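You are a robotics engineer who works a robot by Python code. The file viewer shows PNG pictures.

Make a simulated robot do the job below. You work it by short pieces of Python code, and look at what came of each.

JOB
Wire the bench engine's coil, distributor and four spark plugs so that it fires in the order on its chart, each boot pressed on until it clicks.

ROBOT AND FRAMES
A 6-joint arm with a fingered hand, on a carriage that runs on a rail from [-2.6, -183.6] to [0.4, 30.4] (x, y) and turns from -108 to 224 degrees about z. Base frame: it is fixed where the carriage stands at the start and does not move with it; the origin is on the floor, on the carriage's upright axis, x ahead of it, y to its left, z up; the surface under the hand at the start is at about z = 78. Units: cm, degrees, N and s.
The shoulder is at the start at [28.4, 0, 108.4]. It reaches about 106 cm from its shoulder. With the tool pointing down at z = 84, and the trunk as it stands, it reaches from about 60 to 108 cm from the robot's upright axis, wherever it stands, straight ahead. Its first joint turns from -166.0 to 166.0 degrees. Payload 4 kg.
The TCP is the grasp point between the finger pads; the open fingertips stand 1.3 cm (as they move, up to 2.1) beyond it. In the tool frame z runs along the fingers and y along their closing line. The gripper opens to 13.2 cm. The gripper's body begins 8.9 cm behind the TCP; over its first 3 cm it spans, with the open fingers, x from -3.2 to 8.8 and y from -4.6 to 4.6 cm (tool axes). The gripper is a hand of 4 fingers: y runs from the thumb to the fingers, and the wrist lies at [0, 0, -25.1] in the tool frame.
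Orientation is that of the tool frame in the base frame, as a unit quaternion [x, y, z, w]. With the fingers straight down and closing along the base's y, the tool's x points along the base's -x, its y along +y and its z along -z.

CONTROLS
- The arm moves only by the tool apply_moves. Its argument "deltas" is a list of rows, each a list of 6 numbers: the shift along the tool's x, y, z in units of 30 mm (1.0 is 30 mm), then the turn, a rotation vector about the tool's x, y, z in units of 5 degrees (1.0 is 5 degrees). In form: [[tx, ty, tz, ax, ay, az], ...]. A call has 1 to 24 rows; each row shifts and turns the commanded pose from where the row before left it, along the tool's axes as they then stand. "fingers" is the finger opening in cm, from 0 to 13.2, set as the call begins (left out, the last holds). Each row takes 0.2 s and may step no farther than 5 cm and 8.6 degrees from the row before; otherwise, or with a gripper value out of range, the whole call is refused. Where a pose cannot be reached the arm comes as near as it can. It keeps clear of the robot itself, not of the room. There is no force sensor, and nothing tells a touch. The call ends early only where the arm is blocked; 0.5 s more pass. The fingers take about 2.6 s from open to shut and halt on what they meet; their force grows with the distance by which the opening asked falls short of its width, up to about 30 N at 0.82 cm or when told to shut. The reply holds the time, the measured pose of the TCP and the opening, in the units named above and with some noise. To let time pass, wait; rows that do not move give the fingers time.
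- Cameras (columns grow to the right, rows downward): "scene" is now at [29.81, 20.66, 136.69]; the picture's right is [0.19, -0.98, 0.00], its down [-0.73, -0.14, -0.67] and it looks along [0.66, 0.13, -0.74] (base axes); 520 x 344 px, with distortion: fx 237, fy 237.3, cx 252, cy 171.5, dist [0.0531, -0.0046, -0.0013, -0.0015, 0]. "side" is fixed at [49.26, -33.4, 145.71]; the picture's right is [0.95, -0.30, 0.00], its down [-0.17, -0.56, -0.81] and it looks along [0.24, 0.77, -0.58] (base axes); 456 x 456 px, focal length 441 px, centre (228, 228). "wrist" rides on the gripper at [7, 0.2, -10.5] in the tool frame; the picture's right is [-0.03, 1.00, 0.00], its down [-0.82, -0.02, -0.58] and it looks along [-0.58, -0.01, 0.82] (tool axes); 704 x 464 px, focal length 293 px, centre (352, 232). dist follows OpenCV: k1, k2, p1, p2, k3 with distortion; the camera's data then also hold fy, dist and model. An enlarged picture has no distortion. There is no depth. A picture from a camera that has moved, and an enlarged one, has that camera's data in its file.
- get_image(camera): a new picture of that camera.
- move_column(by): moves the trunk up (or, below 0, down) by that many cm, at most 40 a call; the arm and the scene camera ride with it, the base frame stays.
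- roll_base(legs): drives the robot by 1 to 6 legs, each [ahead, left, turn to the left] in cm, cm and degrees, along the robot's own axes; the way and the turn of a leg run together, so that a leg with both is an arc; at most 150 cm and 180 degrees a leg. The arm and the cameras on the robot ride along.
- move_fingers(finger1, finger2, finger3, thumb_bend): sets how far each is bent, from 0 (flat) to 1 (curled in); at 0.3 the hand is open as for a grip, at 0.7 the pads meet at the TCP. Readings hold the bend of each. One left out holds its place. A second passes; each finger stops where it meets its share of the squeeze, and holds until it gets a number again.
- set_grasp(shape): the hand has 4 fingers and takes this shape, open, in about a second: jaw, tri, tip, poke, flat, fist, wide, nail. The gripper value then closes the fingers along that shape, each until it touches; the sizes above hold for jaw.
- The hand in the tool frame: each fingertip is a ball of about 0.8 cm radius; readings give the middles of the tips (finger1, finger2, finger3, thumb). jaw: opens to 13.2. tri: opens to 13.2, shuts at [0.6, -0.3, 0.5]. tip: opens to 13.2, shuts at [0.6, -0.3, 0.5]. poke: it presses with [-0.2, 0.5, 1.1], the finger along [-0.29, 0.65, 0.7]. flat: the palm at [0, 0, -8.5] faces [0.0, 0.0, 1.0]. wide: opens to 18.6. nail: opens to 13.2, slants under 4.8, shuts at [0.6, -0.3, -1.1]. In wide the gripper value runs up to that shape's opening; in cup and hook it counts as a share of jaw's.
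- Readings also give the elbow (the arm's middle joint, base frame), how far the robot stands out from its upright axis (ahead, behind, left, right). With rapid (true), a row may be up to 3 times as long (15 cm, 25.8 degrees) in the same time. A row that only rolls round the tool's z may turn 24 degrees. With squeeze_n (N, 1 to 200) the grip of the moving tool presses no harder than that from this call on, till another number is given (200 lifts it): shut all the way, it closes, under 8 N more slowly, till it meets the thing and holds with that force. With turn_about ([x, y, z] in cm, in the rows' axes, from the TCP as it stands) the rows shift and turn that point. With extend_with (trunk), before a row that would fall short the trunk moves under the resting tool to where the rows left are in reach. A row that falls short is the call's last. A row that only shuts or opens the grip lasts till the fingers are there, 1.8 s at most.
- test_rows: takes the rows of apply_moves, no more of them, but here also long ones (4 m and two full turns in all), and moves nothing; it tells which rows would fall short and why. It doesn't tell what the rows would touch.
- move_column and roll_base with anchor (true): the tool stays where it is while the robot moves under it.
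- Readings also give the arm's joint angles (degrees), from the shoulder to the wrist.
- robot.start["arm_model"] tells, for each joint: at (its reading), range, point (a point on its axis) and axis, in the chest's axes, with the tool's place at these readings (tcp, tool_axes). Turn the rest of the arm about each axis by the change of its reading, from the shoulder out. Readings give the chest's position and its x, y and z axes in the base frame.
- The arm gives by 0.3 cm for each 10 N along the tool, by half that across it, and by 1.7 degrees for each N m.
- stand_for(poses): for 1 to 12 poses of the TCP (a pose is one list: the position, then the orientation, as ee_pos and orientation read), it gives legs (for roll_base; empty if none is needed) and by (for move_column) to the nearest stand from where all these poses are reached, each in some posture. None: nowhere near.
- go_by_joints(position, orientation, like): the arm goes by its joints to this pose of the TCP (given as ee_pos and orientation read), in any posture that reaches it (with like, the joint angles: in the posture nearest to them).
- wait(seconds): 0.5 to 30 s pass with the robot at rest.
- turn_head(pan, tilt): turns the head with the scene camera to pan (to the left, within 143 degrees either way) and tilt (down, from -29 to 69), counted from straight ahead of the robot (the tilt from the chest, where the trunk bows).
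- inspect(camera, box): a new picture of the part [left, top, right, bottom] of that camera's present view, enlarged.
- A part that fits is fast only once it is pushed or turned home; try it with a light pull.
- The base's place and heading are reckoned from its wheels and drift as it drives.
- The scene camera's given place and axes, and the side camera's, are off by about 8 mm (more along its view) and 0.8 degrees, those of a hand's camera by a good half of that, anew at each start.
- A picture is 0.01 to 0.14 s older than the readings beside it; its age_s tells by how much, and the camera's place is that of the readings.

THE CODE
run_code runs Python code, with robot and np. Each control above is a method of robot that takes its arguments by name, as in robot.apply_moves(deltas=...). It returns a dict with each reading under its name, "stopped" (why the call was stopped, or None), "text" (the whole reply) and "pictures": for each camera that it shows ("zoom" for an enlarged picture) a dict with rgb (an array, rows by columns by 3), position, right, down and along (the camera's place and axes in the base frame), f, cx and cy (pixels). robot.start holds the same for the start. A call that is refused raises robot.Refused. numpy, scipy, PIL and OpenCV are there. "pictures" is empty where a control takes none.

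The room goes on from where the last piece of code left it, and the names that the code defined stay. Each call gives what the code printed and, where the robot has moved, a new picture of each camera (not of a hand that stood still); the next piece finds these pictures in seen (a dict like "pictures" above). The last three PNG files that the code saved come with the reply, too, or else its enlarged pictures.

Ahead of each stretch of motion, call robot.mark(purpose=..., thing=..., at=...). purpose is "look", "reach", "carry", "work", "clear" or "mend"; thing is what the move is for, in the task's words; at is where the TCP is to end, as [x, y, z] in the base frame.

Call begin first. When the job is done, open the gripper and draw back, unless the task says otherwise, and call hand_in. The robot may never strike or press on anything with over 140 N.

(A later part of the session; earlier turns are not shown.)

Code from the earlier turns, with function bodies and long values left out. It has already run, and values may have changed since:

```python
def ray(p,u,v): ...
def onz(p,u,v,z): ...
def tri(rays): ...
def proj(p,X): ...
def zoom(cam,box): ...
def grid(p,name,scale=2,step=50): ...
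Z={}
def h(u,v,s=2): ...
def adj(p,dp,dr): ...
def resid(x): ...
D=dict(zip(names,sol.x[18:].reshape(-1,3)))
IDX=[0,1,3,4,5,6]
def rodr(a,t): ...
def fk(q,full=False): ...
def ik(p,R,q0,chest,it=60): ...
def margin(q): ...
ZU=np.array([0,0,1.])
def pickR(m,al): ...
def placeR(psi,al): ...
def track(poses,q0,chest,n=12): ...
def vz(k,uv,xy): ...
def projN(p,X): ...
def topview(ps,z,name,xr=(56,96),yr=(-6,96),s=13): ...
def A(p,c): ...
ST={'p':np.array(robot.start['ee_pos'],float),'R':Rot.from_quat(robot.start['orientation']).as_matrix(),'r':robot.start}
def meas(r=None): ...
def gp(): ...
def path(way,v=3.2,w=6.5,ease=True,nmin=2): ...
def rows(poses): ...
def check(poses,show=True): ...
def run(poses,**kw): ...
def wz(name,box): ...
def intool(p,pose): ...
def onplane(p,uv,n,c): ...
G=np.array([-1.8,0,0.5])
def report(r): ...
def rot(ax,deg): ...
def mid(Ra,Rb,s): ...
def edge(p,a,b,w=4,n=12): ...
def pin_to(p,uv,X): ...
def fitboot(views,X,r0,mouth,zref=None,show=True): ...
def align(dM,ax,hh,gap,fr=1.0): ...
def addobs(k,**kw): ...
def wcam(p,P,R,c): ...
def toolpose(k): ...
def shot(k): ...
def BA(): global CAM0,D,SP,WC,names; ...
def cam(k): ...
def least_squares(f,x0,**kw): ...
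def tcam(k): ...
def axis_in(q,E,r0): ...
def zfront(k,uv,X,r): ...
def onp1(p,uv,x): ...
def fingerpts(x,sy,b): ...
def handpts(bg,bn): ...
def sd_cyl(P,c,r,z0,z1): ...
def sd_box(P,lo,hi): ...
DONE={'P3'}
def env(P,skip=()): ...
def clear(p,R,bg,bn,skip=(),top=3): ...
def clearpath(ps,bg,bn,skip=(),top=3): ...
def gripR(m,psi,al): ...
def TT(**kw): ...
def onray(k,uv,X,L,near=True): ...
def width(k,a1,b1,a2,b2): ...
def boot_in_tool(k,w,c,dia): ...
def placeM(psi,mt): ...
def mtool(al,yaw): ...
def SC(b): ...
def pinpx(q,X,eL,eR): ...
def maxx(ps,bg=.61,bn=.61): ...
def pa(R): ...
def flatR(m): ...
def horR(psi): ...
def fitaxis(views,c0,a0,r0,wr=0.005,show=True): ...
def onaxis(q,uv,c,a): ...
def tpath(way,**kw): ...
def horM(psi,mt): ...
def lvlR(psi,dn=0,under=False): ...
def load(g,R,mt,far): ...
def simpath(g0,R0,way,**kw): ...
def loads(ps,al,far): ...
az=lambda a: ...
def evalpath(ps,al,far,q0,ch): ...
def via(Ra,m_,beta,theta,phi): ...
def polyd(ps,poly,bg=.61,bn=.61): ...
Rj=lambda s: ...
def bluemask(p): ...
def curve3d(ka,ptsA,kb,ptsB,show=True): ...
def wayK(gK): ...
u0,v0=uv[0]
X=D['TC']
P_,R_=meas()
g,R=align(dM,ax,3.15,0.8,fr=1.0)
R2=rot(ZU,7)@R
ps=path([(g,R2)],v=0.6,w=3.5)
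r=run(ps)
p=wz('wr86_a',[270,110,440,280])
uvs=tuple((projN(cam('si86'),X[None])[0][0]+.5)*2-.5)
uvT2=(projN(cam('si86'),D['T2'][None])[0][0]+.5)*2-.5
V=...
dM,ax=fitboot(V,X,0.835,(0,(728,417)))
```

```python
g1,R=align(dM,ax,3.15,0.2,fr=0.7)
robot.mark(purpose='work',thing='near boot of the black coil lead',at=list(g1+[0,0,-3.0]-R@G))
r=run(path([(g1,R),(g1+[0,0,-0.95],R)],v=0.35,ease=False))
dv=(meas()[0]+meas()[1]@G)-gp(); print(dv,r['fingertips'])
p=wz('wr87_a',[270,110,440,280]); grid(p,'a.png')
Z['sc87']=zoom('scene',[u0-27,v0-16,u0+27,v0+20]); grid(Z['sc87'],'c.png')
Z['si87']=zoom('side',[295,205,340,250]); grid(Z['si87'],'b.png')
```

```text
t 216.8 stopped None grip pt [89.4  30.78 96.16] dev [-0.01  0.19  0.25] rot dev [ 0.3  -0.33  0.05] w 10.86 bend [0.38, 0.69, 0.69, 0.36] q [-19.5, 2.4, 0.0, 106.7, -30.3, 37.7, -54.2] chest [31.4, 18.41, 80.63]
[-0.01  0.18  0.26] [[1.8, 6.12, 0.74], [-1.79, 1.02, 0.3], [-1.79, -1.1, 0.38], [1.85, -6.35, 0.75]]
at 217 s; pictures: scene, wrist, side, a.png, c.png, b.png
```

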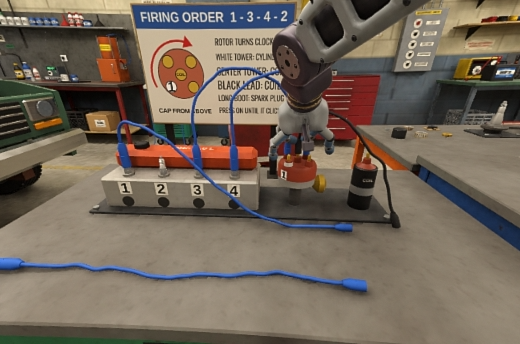

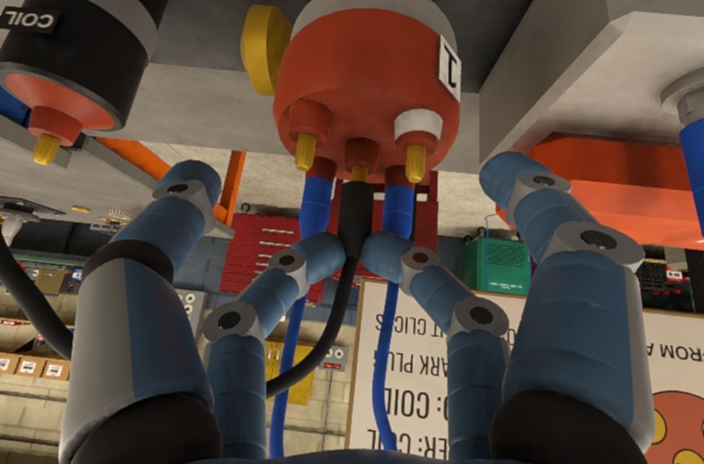

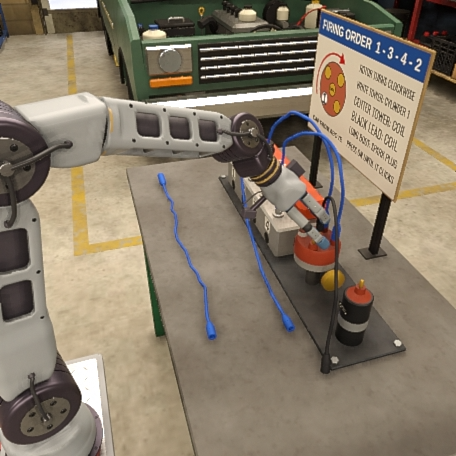

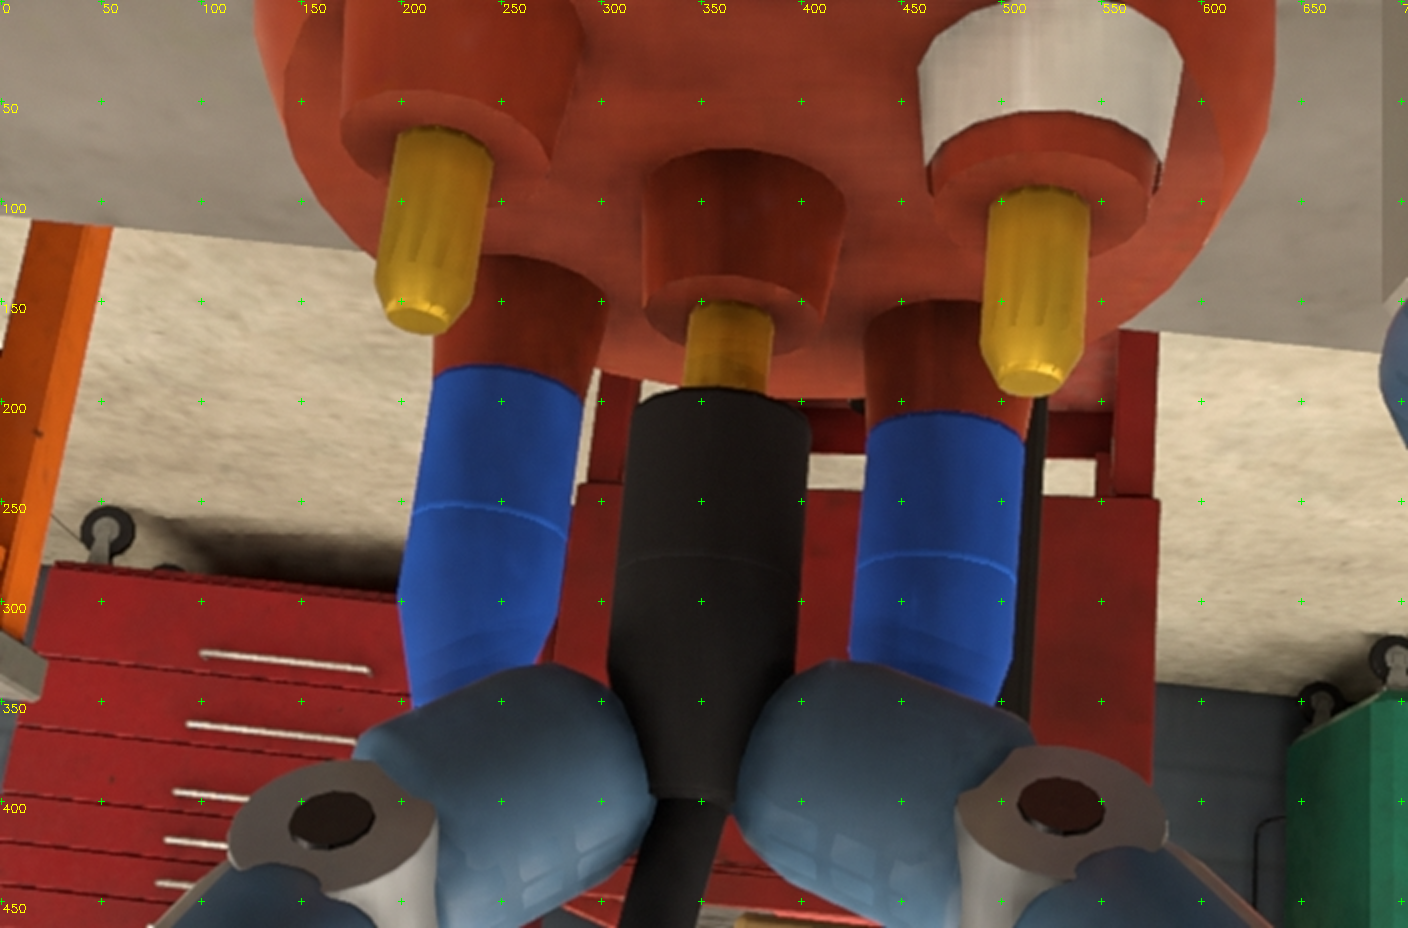

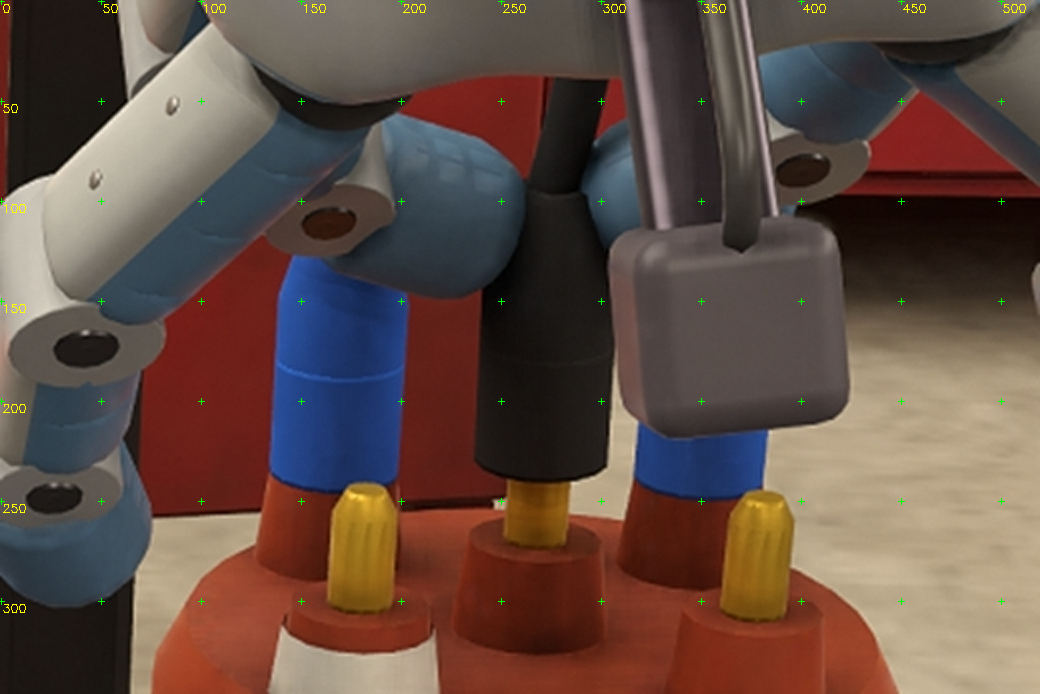

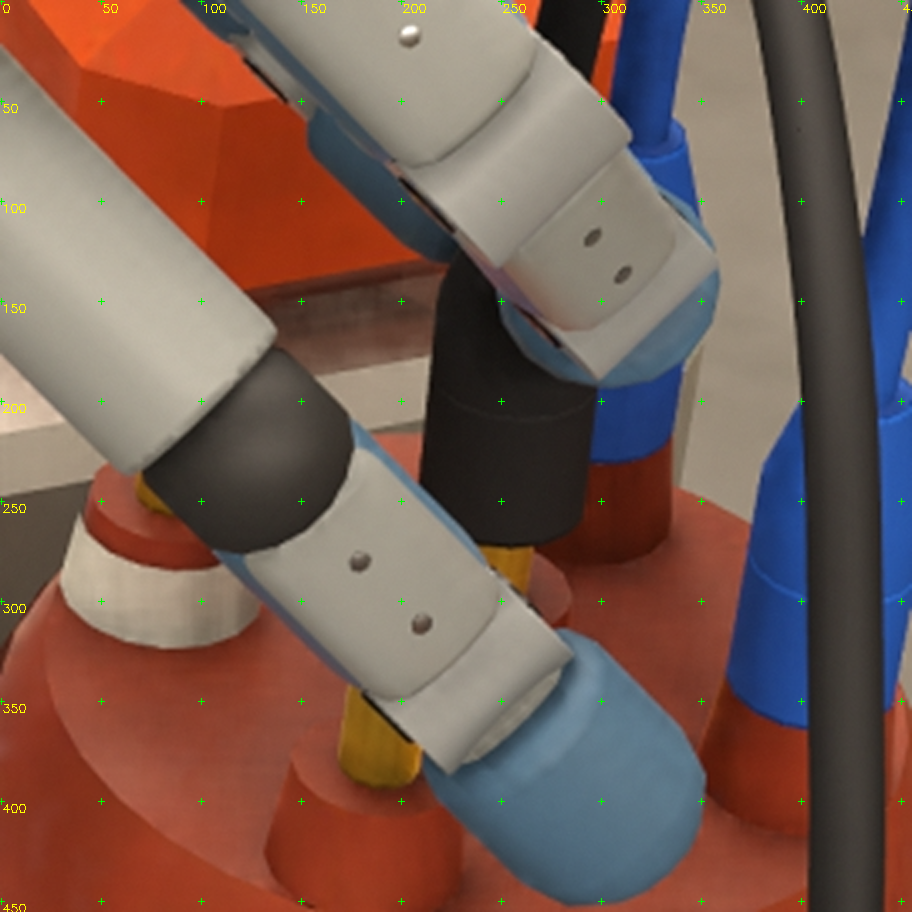

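```python
r=run(path([(gp()+[0,0,-2.2],R)],v=0.5,ease=False)); print(r['fingertips'])
p=wz('wr88_a',[270,110,440,280]); grid(p,'a.png')
Z['sc88']=zoom('scene',[u0-27,v0-16,u0+27,v0+20]); grid(Z['sc88'],'c.png')
```

```text
t 218.2 stopped None grip pt [89.43 30.76 94.91] dev [0.04 0.17 1.18] rot dev [ 0.51 -1.19  0.18] w 13.14 bend [0.32, 0.7, 0.68, 0.3] q [-19.6, 2.6, 0.0, 109.0, -33.1, 34.9, -51.0] chest [31.37, 18.4, 80.65]
[[1.81, 6.94, 0.59], [-1.82, 1.0, 0.19], [-1.82, -1.26, 0.27], [1.81, -7.57, 0.44]]
at 218 s; pictures: scene, wrist, side, a.png, c.png
```

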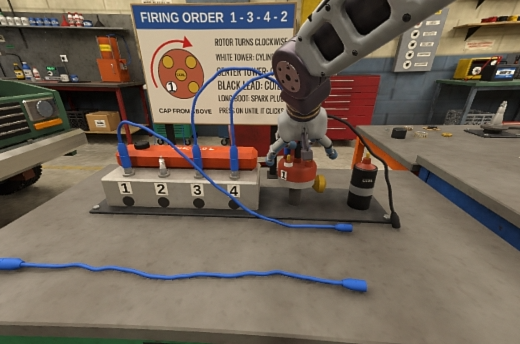

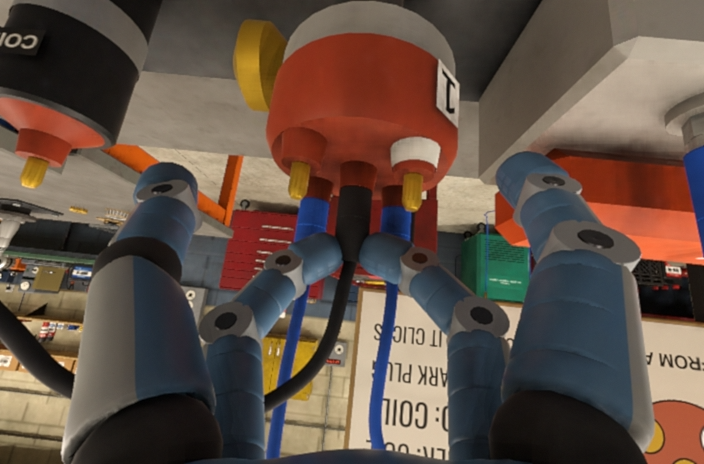

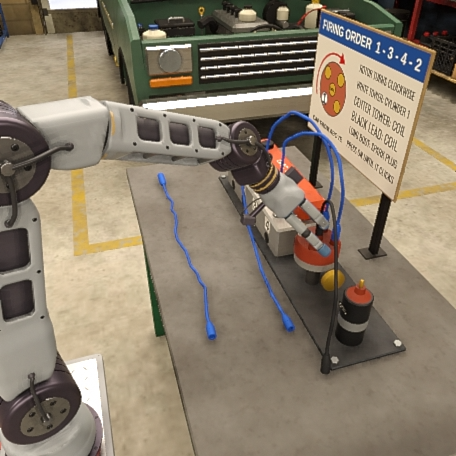

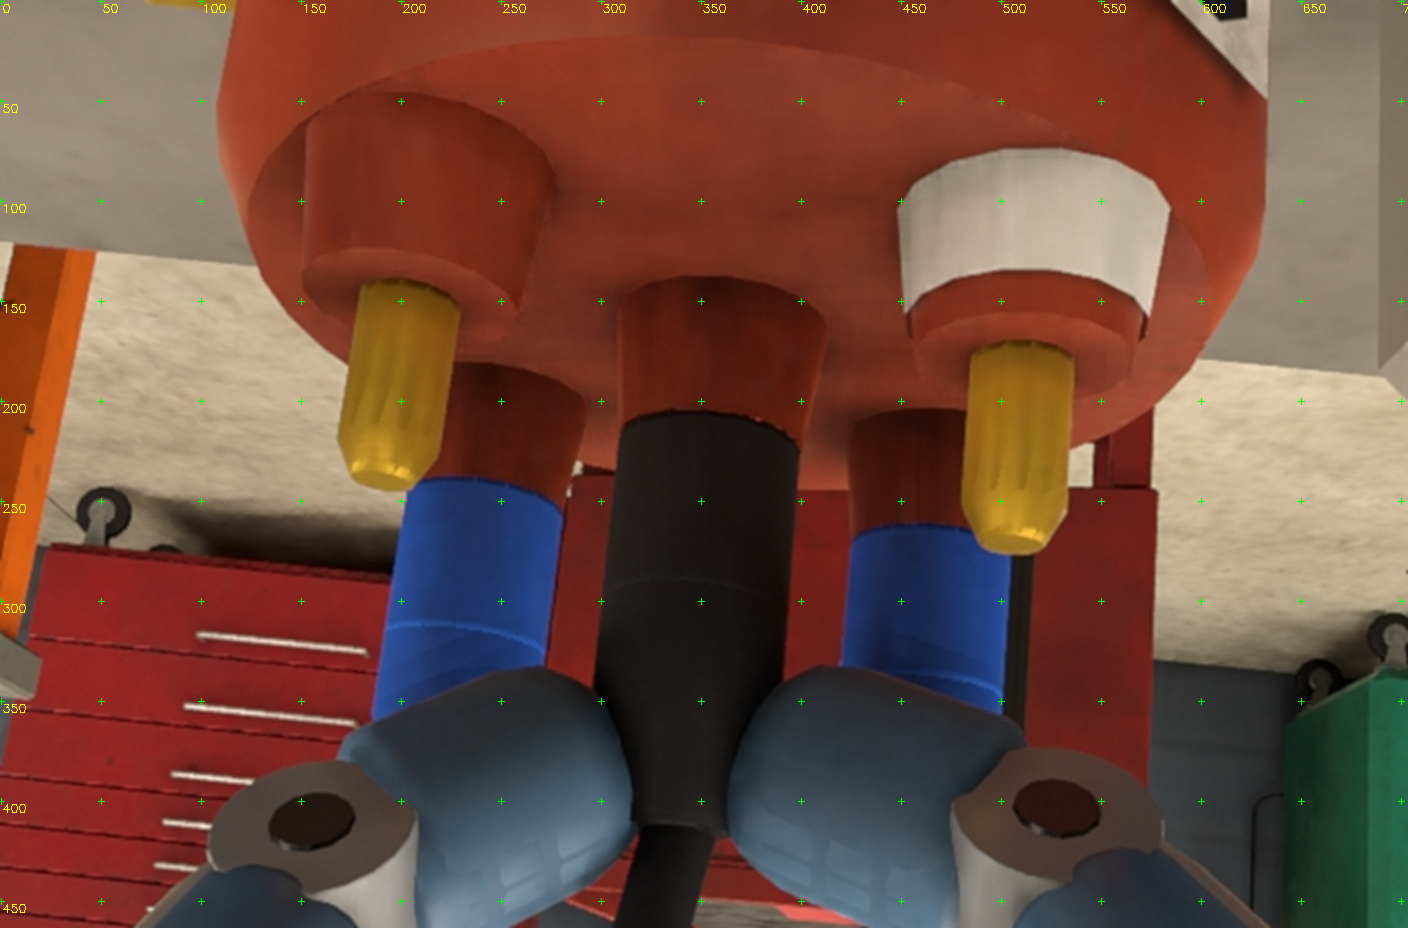

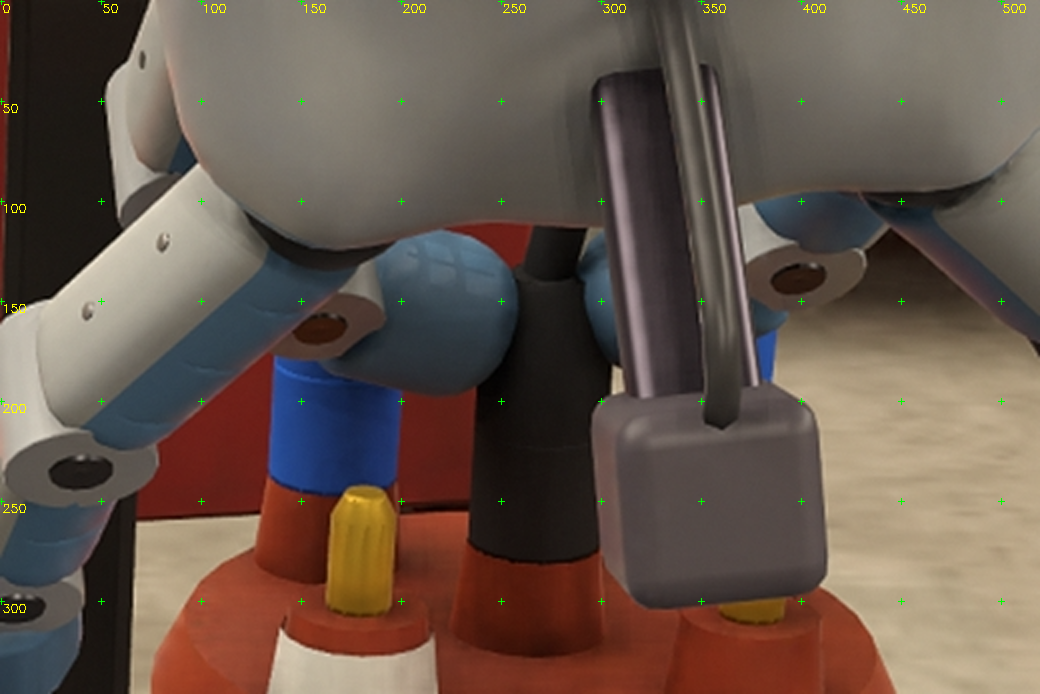

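```python
r=run(path([(gp()+[0,0,1.7],R)],v=0.55,ease=False)); print(r['fingertips'])
p=wz('wr89_a',[270,110,440,280]); grid(p,'a.png')
Z['si89']=zoom('side',[300,330,350,380]); grid(Z['si89'],'b.png')
Z['sc89']=zoom('scene',[365,195,425,235]); grid(Z['sc89'],'c.png')
```

```text
t 219.3 stopped None grip pt [89.34 30.71 95.14] dev [-0.07  0.12 -0.25] rot dev [ 0.19  0.29 -0.03] w 13.62 bend [0.3, 0.7, 0.69, 0.3] q [-19.4, 2.8, 0.0, 107.5, -30.7, 37.0, -53.6] chest [31.42, 18.41, 80.6]
[[1.79, 7.42, 0.55], [-1.78, 0.9, 0.35], [-1.81, -1.06, 0.43], [1.84, -7.7, 0.47]]
at 219 s; pictures: scene, wrist, side, a.png, b.png, c.png
```

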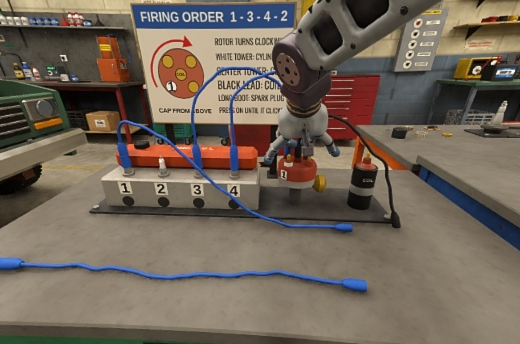

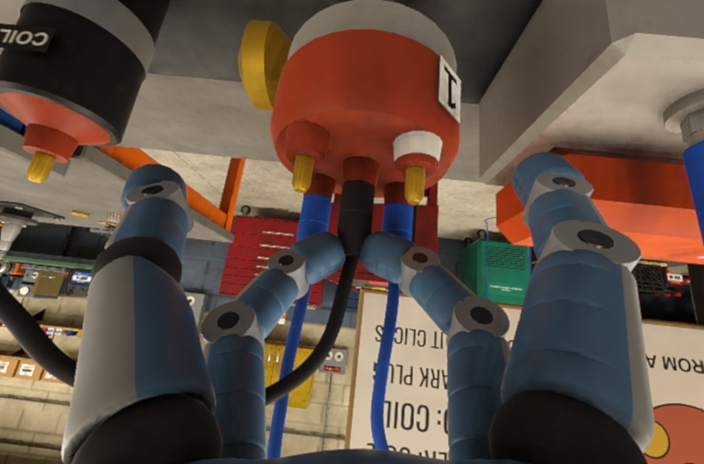

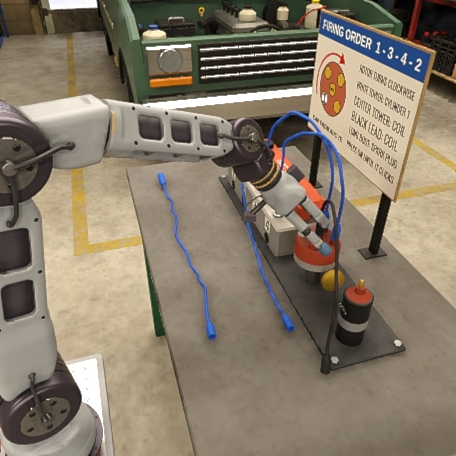

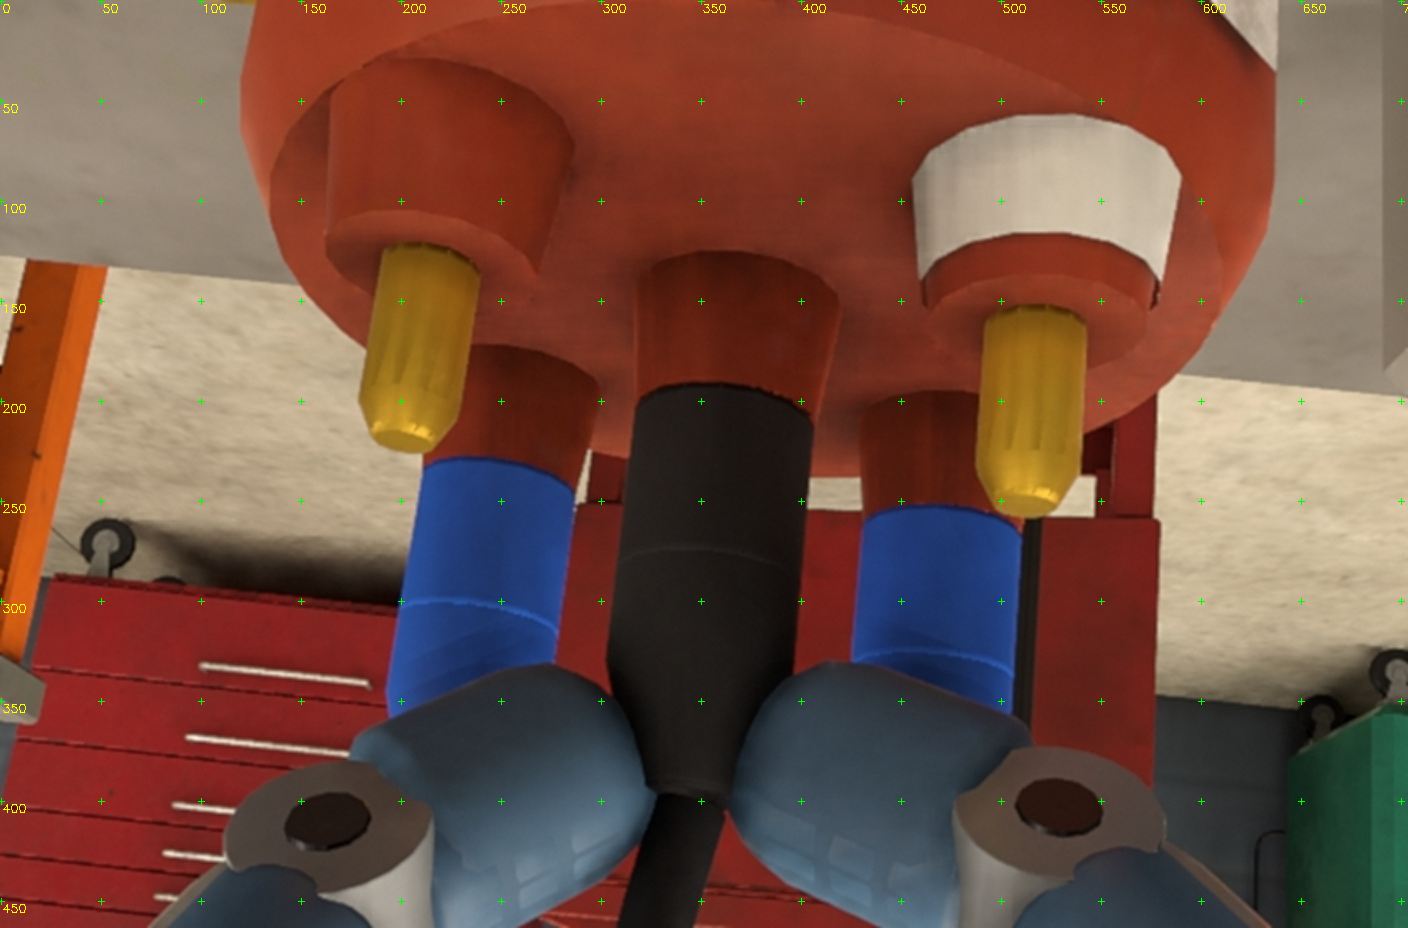

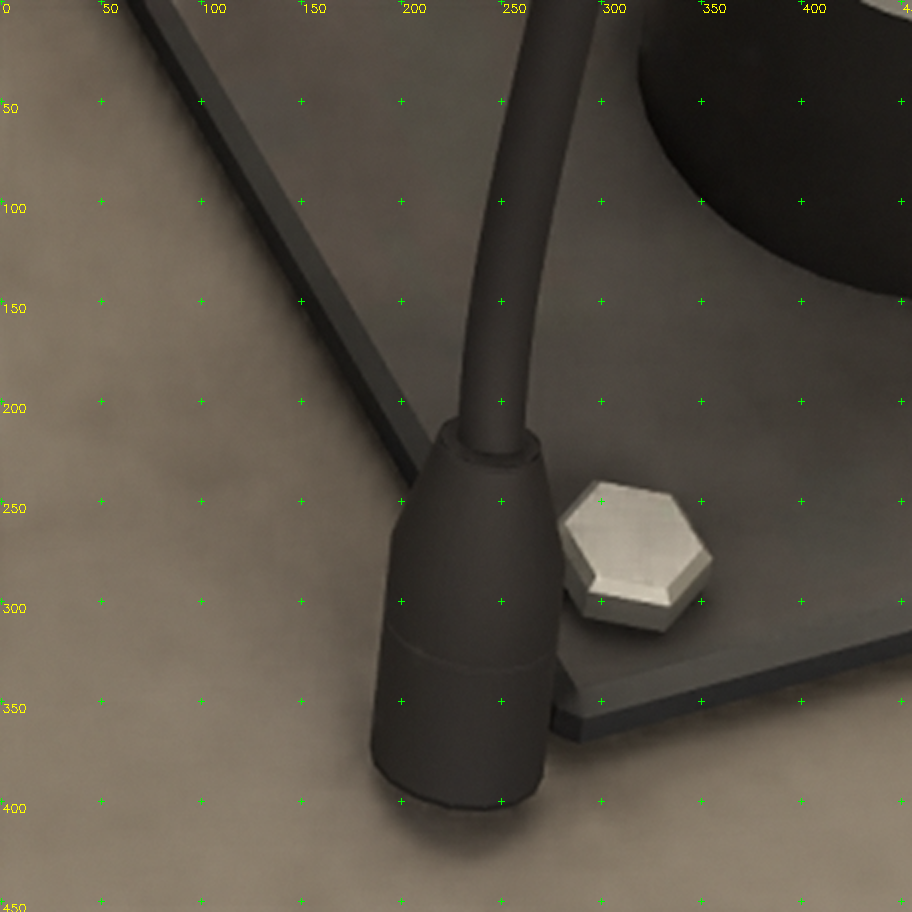

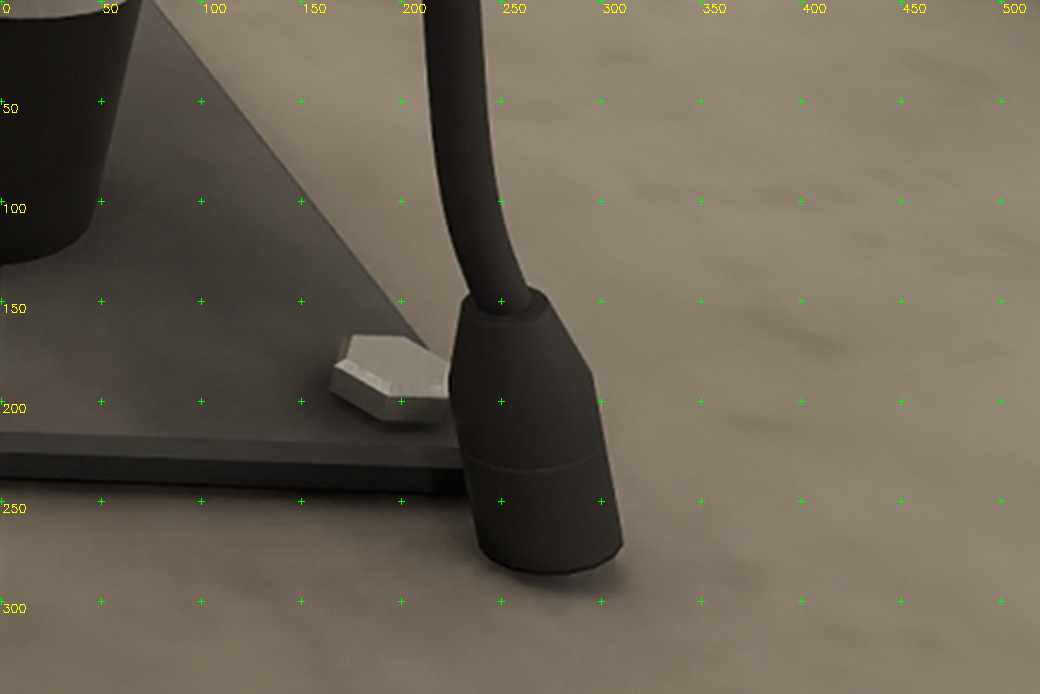

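```python
DONE.add('TC')
N=TT(si89=(491,443),sc89=(505,304)); Mo=TT(si89=(458,762),sc89=(552,545)); m=Mo-N; print(np.linalg.norm(m)); m/=np.linalg.norm(m); print(m.round(2))
ch=np.array(ST['r']['chest position']); q=np.array(ST['r']['joint angles'])[IDX]
for psi in (0,15,30,45):
    for al in (56,):
        Rg=gripR(m,psi,al); g=Mo-3.05*m+0.22*Rg[:,2]
        Rp=placeR(psi,al); gs=D['CO']+[0,0,1.4]
        print(psi,al,pa(Rg),ik(g-Rg@G,Rg,q,ch)[0].round(),clear(g-Rg@G,Rg,.61,.61,top=2),'|',ik(gs-Rp@G,Rp,q,ch)[0].round(),clear(gs-Rp@G,Rp,.69,.61,skip=('CO',),top=2))
```

```text
[81.47  9.56 81.64] [0.13, 0.13]
[80.99  8.43 78.22] [0.17, 0.17]
3.625117105437003
[-0.13 -0.31 -0.94]
0 56 (-31, 59, -18) [  4.   2. 127. -33.  26. -73.] [(-0.17, 'free', 'table'), (0.92, 'grip', 'plate')] | [  6.   2. 107.   5.  38. -99.] [(1.67, 'free', 'coil'), (3.65, 'grip', 'coil')]
15 56 (-17, 64, -15) [  10.    2.  125.   -7.   27. -113.] [(0.14, 'free', 'table'), (1.38, 'grip', 'plate')] | [  11.    3.  105.   21.   43. -128.] [(1.67, 'free', 'coil'), (3.65, 'grip', 'coil')]
30 56 (0, 69, -12) [  14.    5.  120.    9.   35. -144.] [(0.46, 'free', 'table'), (1.55, 'grip', 'table')] | [  15.    6.  101.   30.   51. -150.] [(1.67, 'free', 'coil'), (3.65, 'grip', 'coil')]
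45 56 (22, 73, -7) [  17.    8.  115.   15.   45. -164.] [(0.76, 'free', 'table'), (1.6, 'grip', 'plate')] | [  18.   11.   95.   34.   62. -167.] [(1.67, 'free', 'coil'), (3.65, 'grip', 'coil')]
at 219 s; pictures: none, as the robot has not moved
```

```python
Z['si90']=zoom('side',[240,180,440,380]); grid(Z['si90'],'a.png')
Z['sc90']=zoom('scene',[250,90,460,240]); grid(Z['sc90'],'b.png')
```

```text
at 219 s; pictures: a.png, b.png
```

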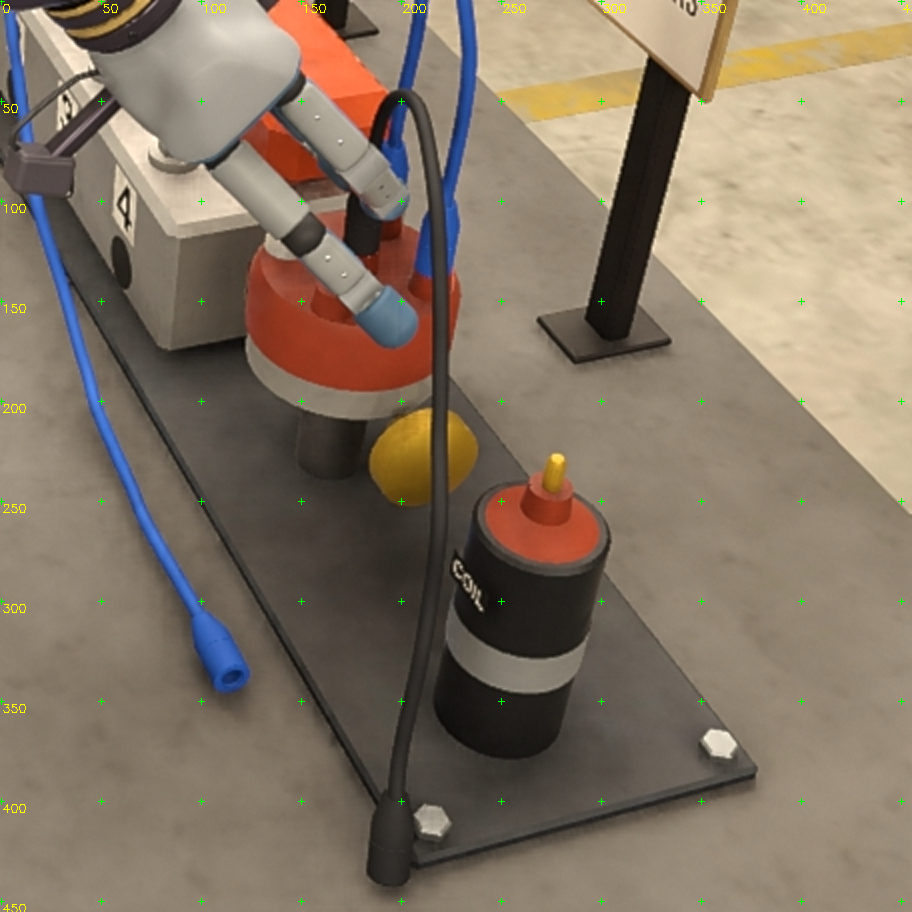

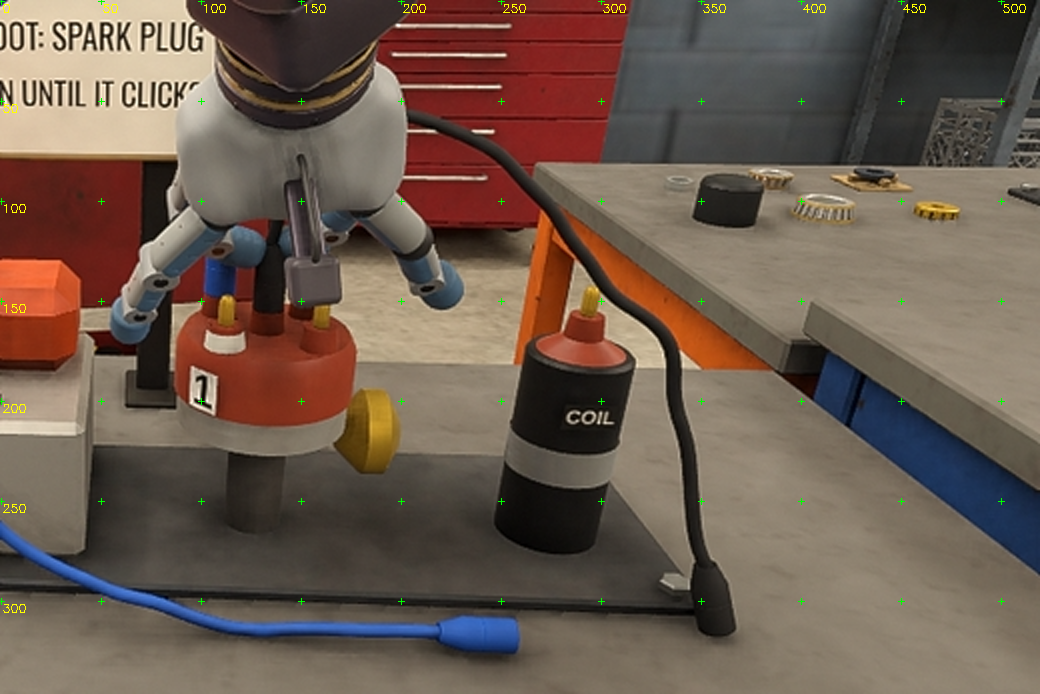

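```python
Kc=curve3d('sc90',[(420,120),(490,148),(550,205),(605,287),(660,328),(675,390),(688,460),(695,530)],'si90',[(400,97),(420,112),(434,170),(440,280),(440,420),(436,540),(426,640),(408,725),(397,795)])
Kpoly=[(89.4,30.7,95.4),(89.6,30,99),(89.3,27,102)]+[tuple(c) for c in Kc]+[tuple(N)]
al=59; Rg=gripR(m,20,al); gG=Mo-3.05*m+0.22*Rg[:,2]; print(pa(Rg),clear(gG-Rg@G,Rg,.61,.61))
R0=ST['R']; g0=gp(); dG=np.array([np.cos(np.radians(10)),np.sin(np.radians(10)),0])
pre=gG-2.6*dG+[0,0,2.2]
way=[(g0+[-2.6,0.4,2.2],R0),(g0+[-8,-1.5,3.6],mid(R0,Rg,.1)),(np.array([77.5,19,94]),mid(R0,Rg,.6)),(pre+[-1.5,0.5,3.5],Rg),(pre,Rg)]
ps=path(way,v=3.0,w=6.5); check(ps); print(clearpath(ps[:4],.62,.35),clearpath(ps[4:],.61,.55)); print(polyd(ps,Kpoly,.61,.5)); print(polyd([(gG-Rg@G,Rg),((gG+pre)/2-Rg@G,Rg)],Kpoly,.61,.61))
```

```text
[ 87.7  24.3 102. ] 0.01
[ 86.6  21.2 100.9] 0.01
[85.6 18.4 98.4] 0.06
[84.6 15.6 94.8] 0.01
[83.4 13.2 93.2] 0.04
[83.  12.  90.2] 0.03
[82.5 11.  86.8] 0.02
[81.9 10.1 83.2] 0.03
(-17, 68, -14) [(0.42, 'free', 'table'), (1.45, 'grip', 'table'), (1.55, 'grip', 'plate')]
n 15 end q [  12.   -1.  123.   -3.   36. -123.] err 0.0 max dq 9.2 margin 24.0 min|J5| 36.0
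[((0.84, 0), ('grip', 'TC')), ((0.92, 0), ('grip', 'TCc')), ((1.75, 0), ('grip', 'T3'))] [((2.31, 10), ('free', 'table')), ((3.65, 10), ('grip', 'table')), ((4.93, 10), ('grip', 'plate'))]
[(0.9, 'grip'), (1.6, 'grip'), (4.0, 'grip'), (5.6, 'grip'), (6.3, 'grip'), (6.4, 'grip'), (6.2, 'grip'), (5.8, 'grip'), (4.7, 'grip'), (4.0, 'grip'), (4.0, 'grip'), (4.3, 'grip'), (4.1, 'grip'), (3.2, 'grip'), (2.5, 'grip')]
[(1.2, 'grip'), (1.5, 'grip')]
at 219 s; pictures: none, as the robot has not moved
```

```python
robot.mark(purpose='clear',thing='near boot of the black coil lead',at=list(way[1][0]-R0@G))
r=robot.move_fingers(finger2=0.63,finger3=0.63); report(r)
robot.mark(purpose='reach',thing='far boot of the black coil lead',at=list(gG-Rg@G))
r=run(ps,fingers=2.9)
p=wz('wr91_a',[240,120,470,340]); grid(p,'a.png')
Z['si91']=zoom('side',[300,330,350,380]); grid(Z['si91'],'b.png')
Z['sc91']=zoom('scene',[365,195,425,235]); grid(Z['sc91'],'c.png')
```

```text
t 220.4 stopped None grip pt [89.46 30.8  95.52] dev [0.05 0.21 0.12] rot dev [ 0.19 -0.07 -0.01] w 13.55 bend [0.3, 0.63, 0.63, 0.31] q [-19.5, 2.6, 0.0, 107.3, -30.8, 37.1, -53.6] chest [31.41, 18.41, 80.62]
t 223.9 stopped None grip pt [79.    9.2  82.81] dev [ 0.09  0.3  -0.29] rot dev [ 0.54 -0.13 -0.02] w 2.87 bend [0.61, 0.61, 0.61, 0.61] q [12.1, -0.5, 0.0, 123.4, -2.4, 35.0, -123.6] chest [31.41, 18.41, 80.62]
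at 224 s; pictures: scene, wrist, side, a.png, b.png, c.png
```

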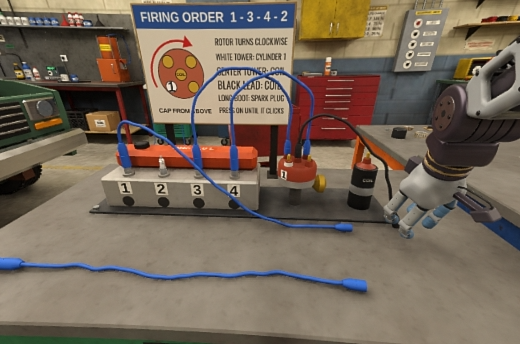

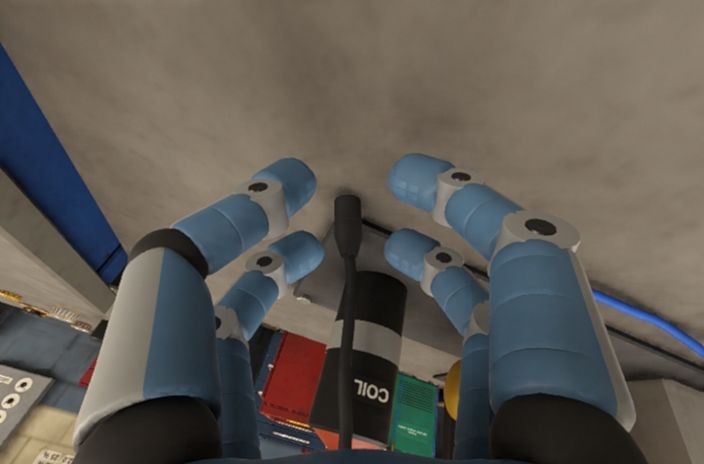

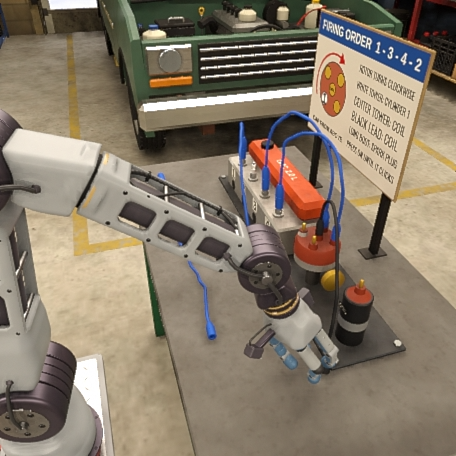

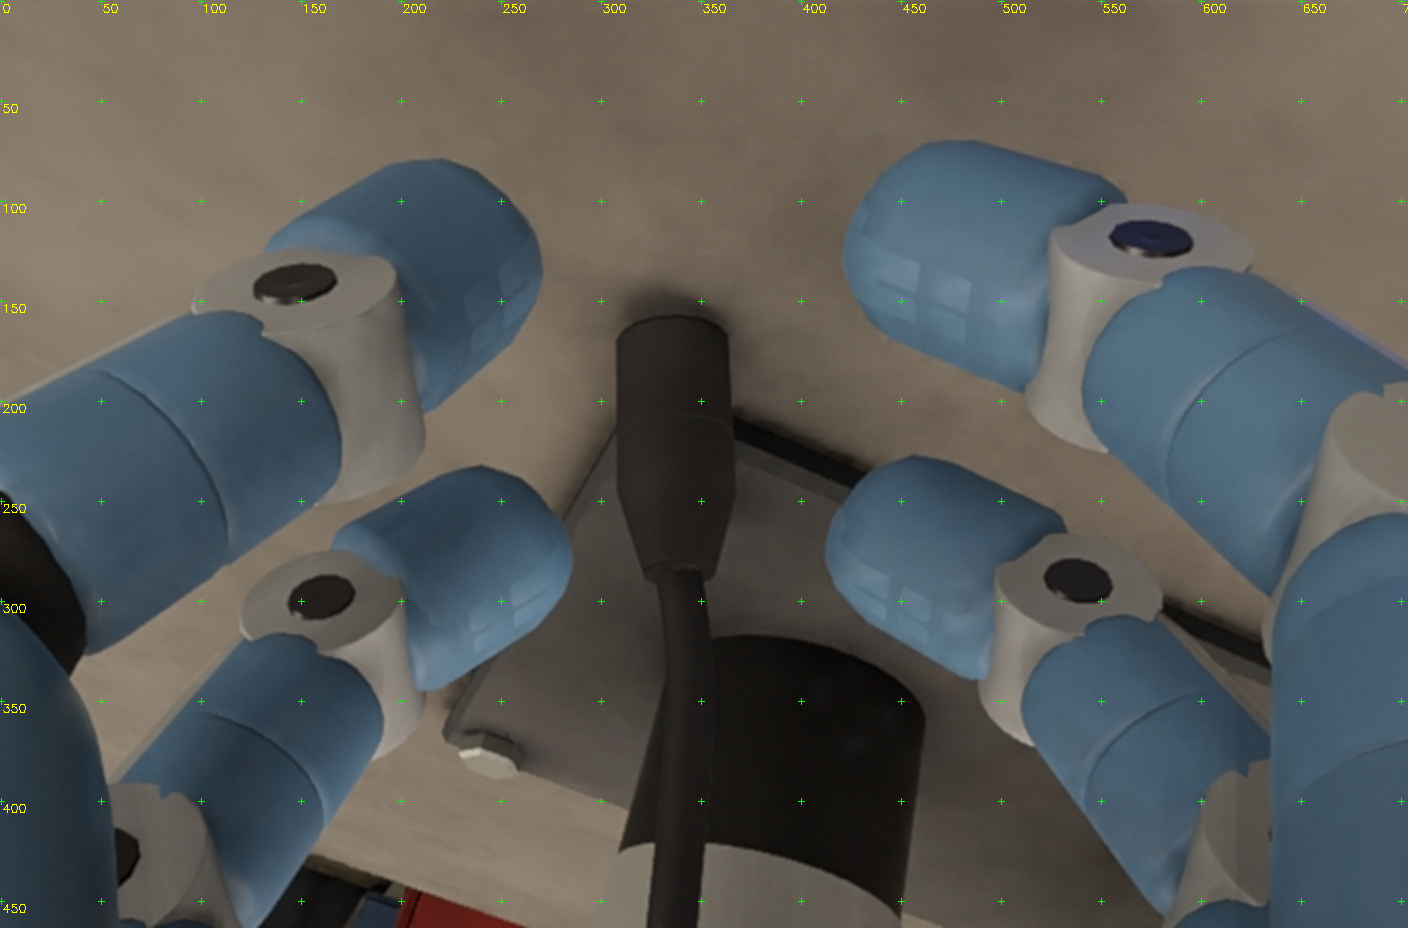

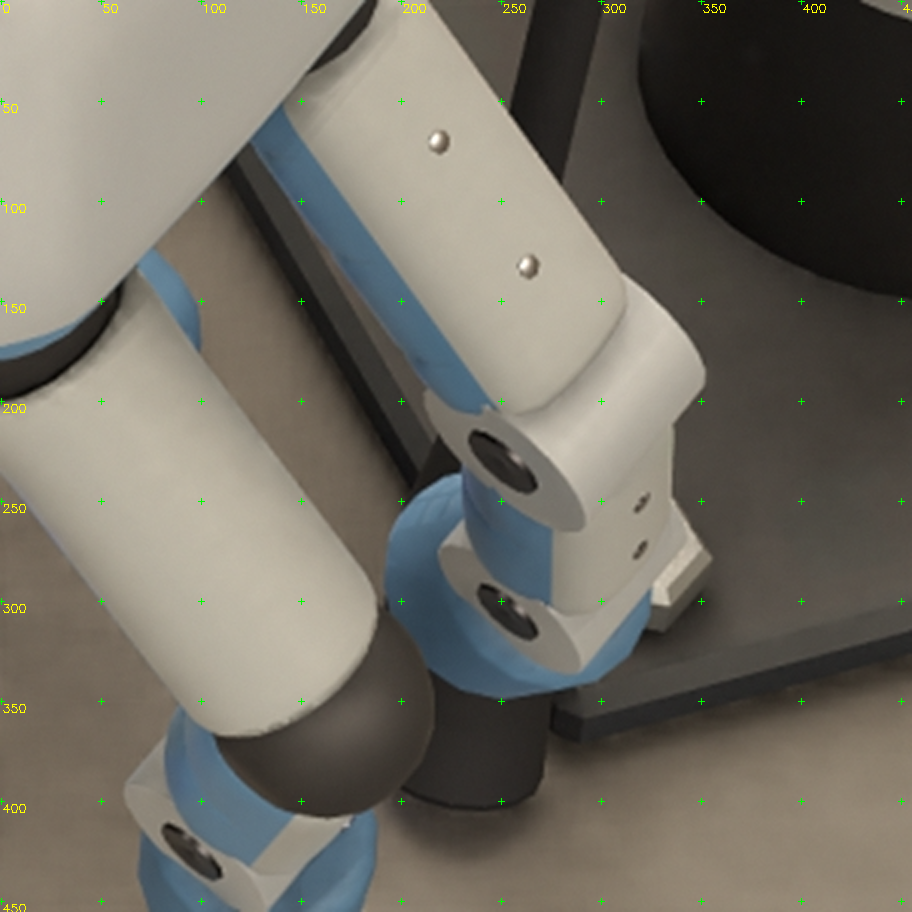

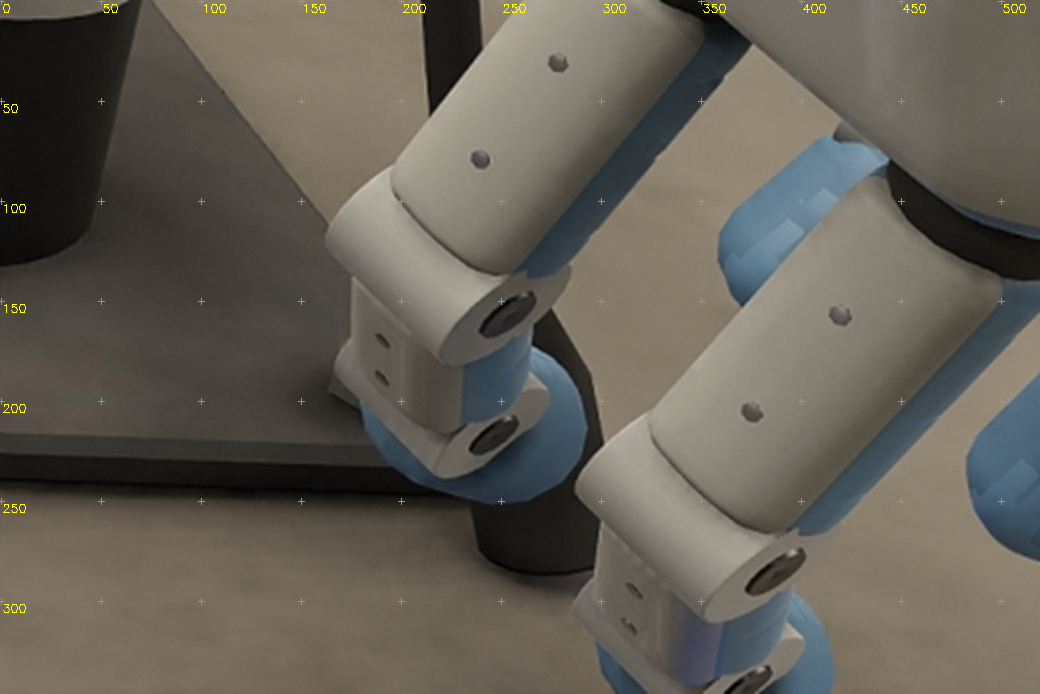

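```python
N2=TT(wr91_a=(680,580),si89=(491,443)); Mo2=TT(wr91_a=(672,342),si89=(458,762)); print(np.linalg.norm(N2-Mo2))
N3=TT(wr91_a=(680,580),sc89=(505,304)); Mo3=TT(wr91_a=(672,342),sc89=(552,545))
c,a=fitaxis([(cam('wr91_a'),[((617,350),(617,480)),((729,350),(735,470))])],Mo2,-m,0.835)
print(onaxis(cam('wr91_a'),(680,580),c,a).round(2),onaxis(cam('wr91_a'),(672,342),c,a).round(2))
P_,R_=meas(); print(P_+R_@G-gp())
```

```text
[81.5   9.53 81.77] [0.04, 0.04]
[81.    8.37 78.4 ] [0.08, 0.08]
3.598368017063181
[81.44  9.5  81.65] [0.11, 0.11]
[81.04  8.32 78.14] [0.11, 0.11]
rms 0.018 r 0.835 c [81.2   8.41 78.36] a [0.05 0.29 0.96]
[81.38  9.45 81.82] [81.19  8.34 78.16]
[ 0.09  0.3  -0.28]
at 224 s; pictures: none, as the robot has not moved
```

```python
N=np.array([81.47,9.5,81.74]); Mo=np.array([81.03,8.35,78.3]); m=(Mo-N)/np.linalg.norm(Mo-N)
gG=Mo-3.05*m+0.24*Rg[:,2]; print(gG)
r=run(path([(gG-np.array([0.05,0.27,0.0]),Rg)],v=1.1))
P_,R_=meas(); e=gG-(P_+R_@G); print('err',e.round(2),'in tool',(R_.T@e).round(2))
p=wz('wr92_a',[270,150,440,320]); grid(p,'a.png')
```

```text
[81.48  9.28 80.95]
t 225.6 stopped None grip pt [81.46  9.37 80.69] dev [ 0.03  0.36 -0.27] rot dev [ 0.56 -0.14 -0.13] w 2.87 bend [0.61, 0.61, 0.61, 0.61] q [11.2, 3.9, 0.0, 121.9, -3.3, 32.1, -121.9] chest [31.41, 18.41, 80.62]
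err [ 0.02 -0.09  0.25] in tool [-0.06 -0.15 -0.22]
at 226 s; pictures: scene, wrist, side, a.png
```

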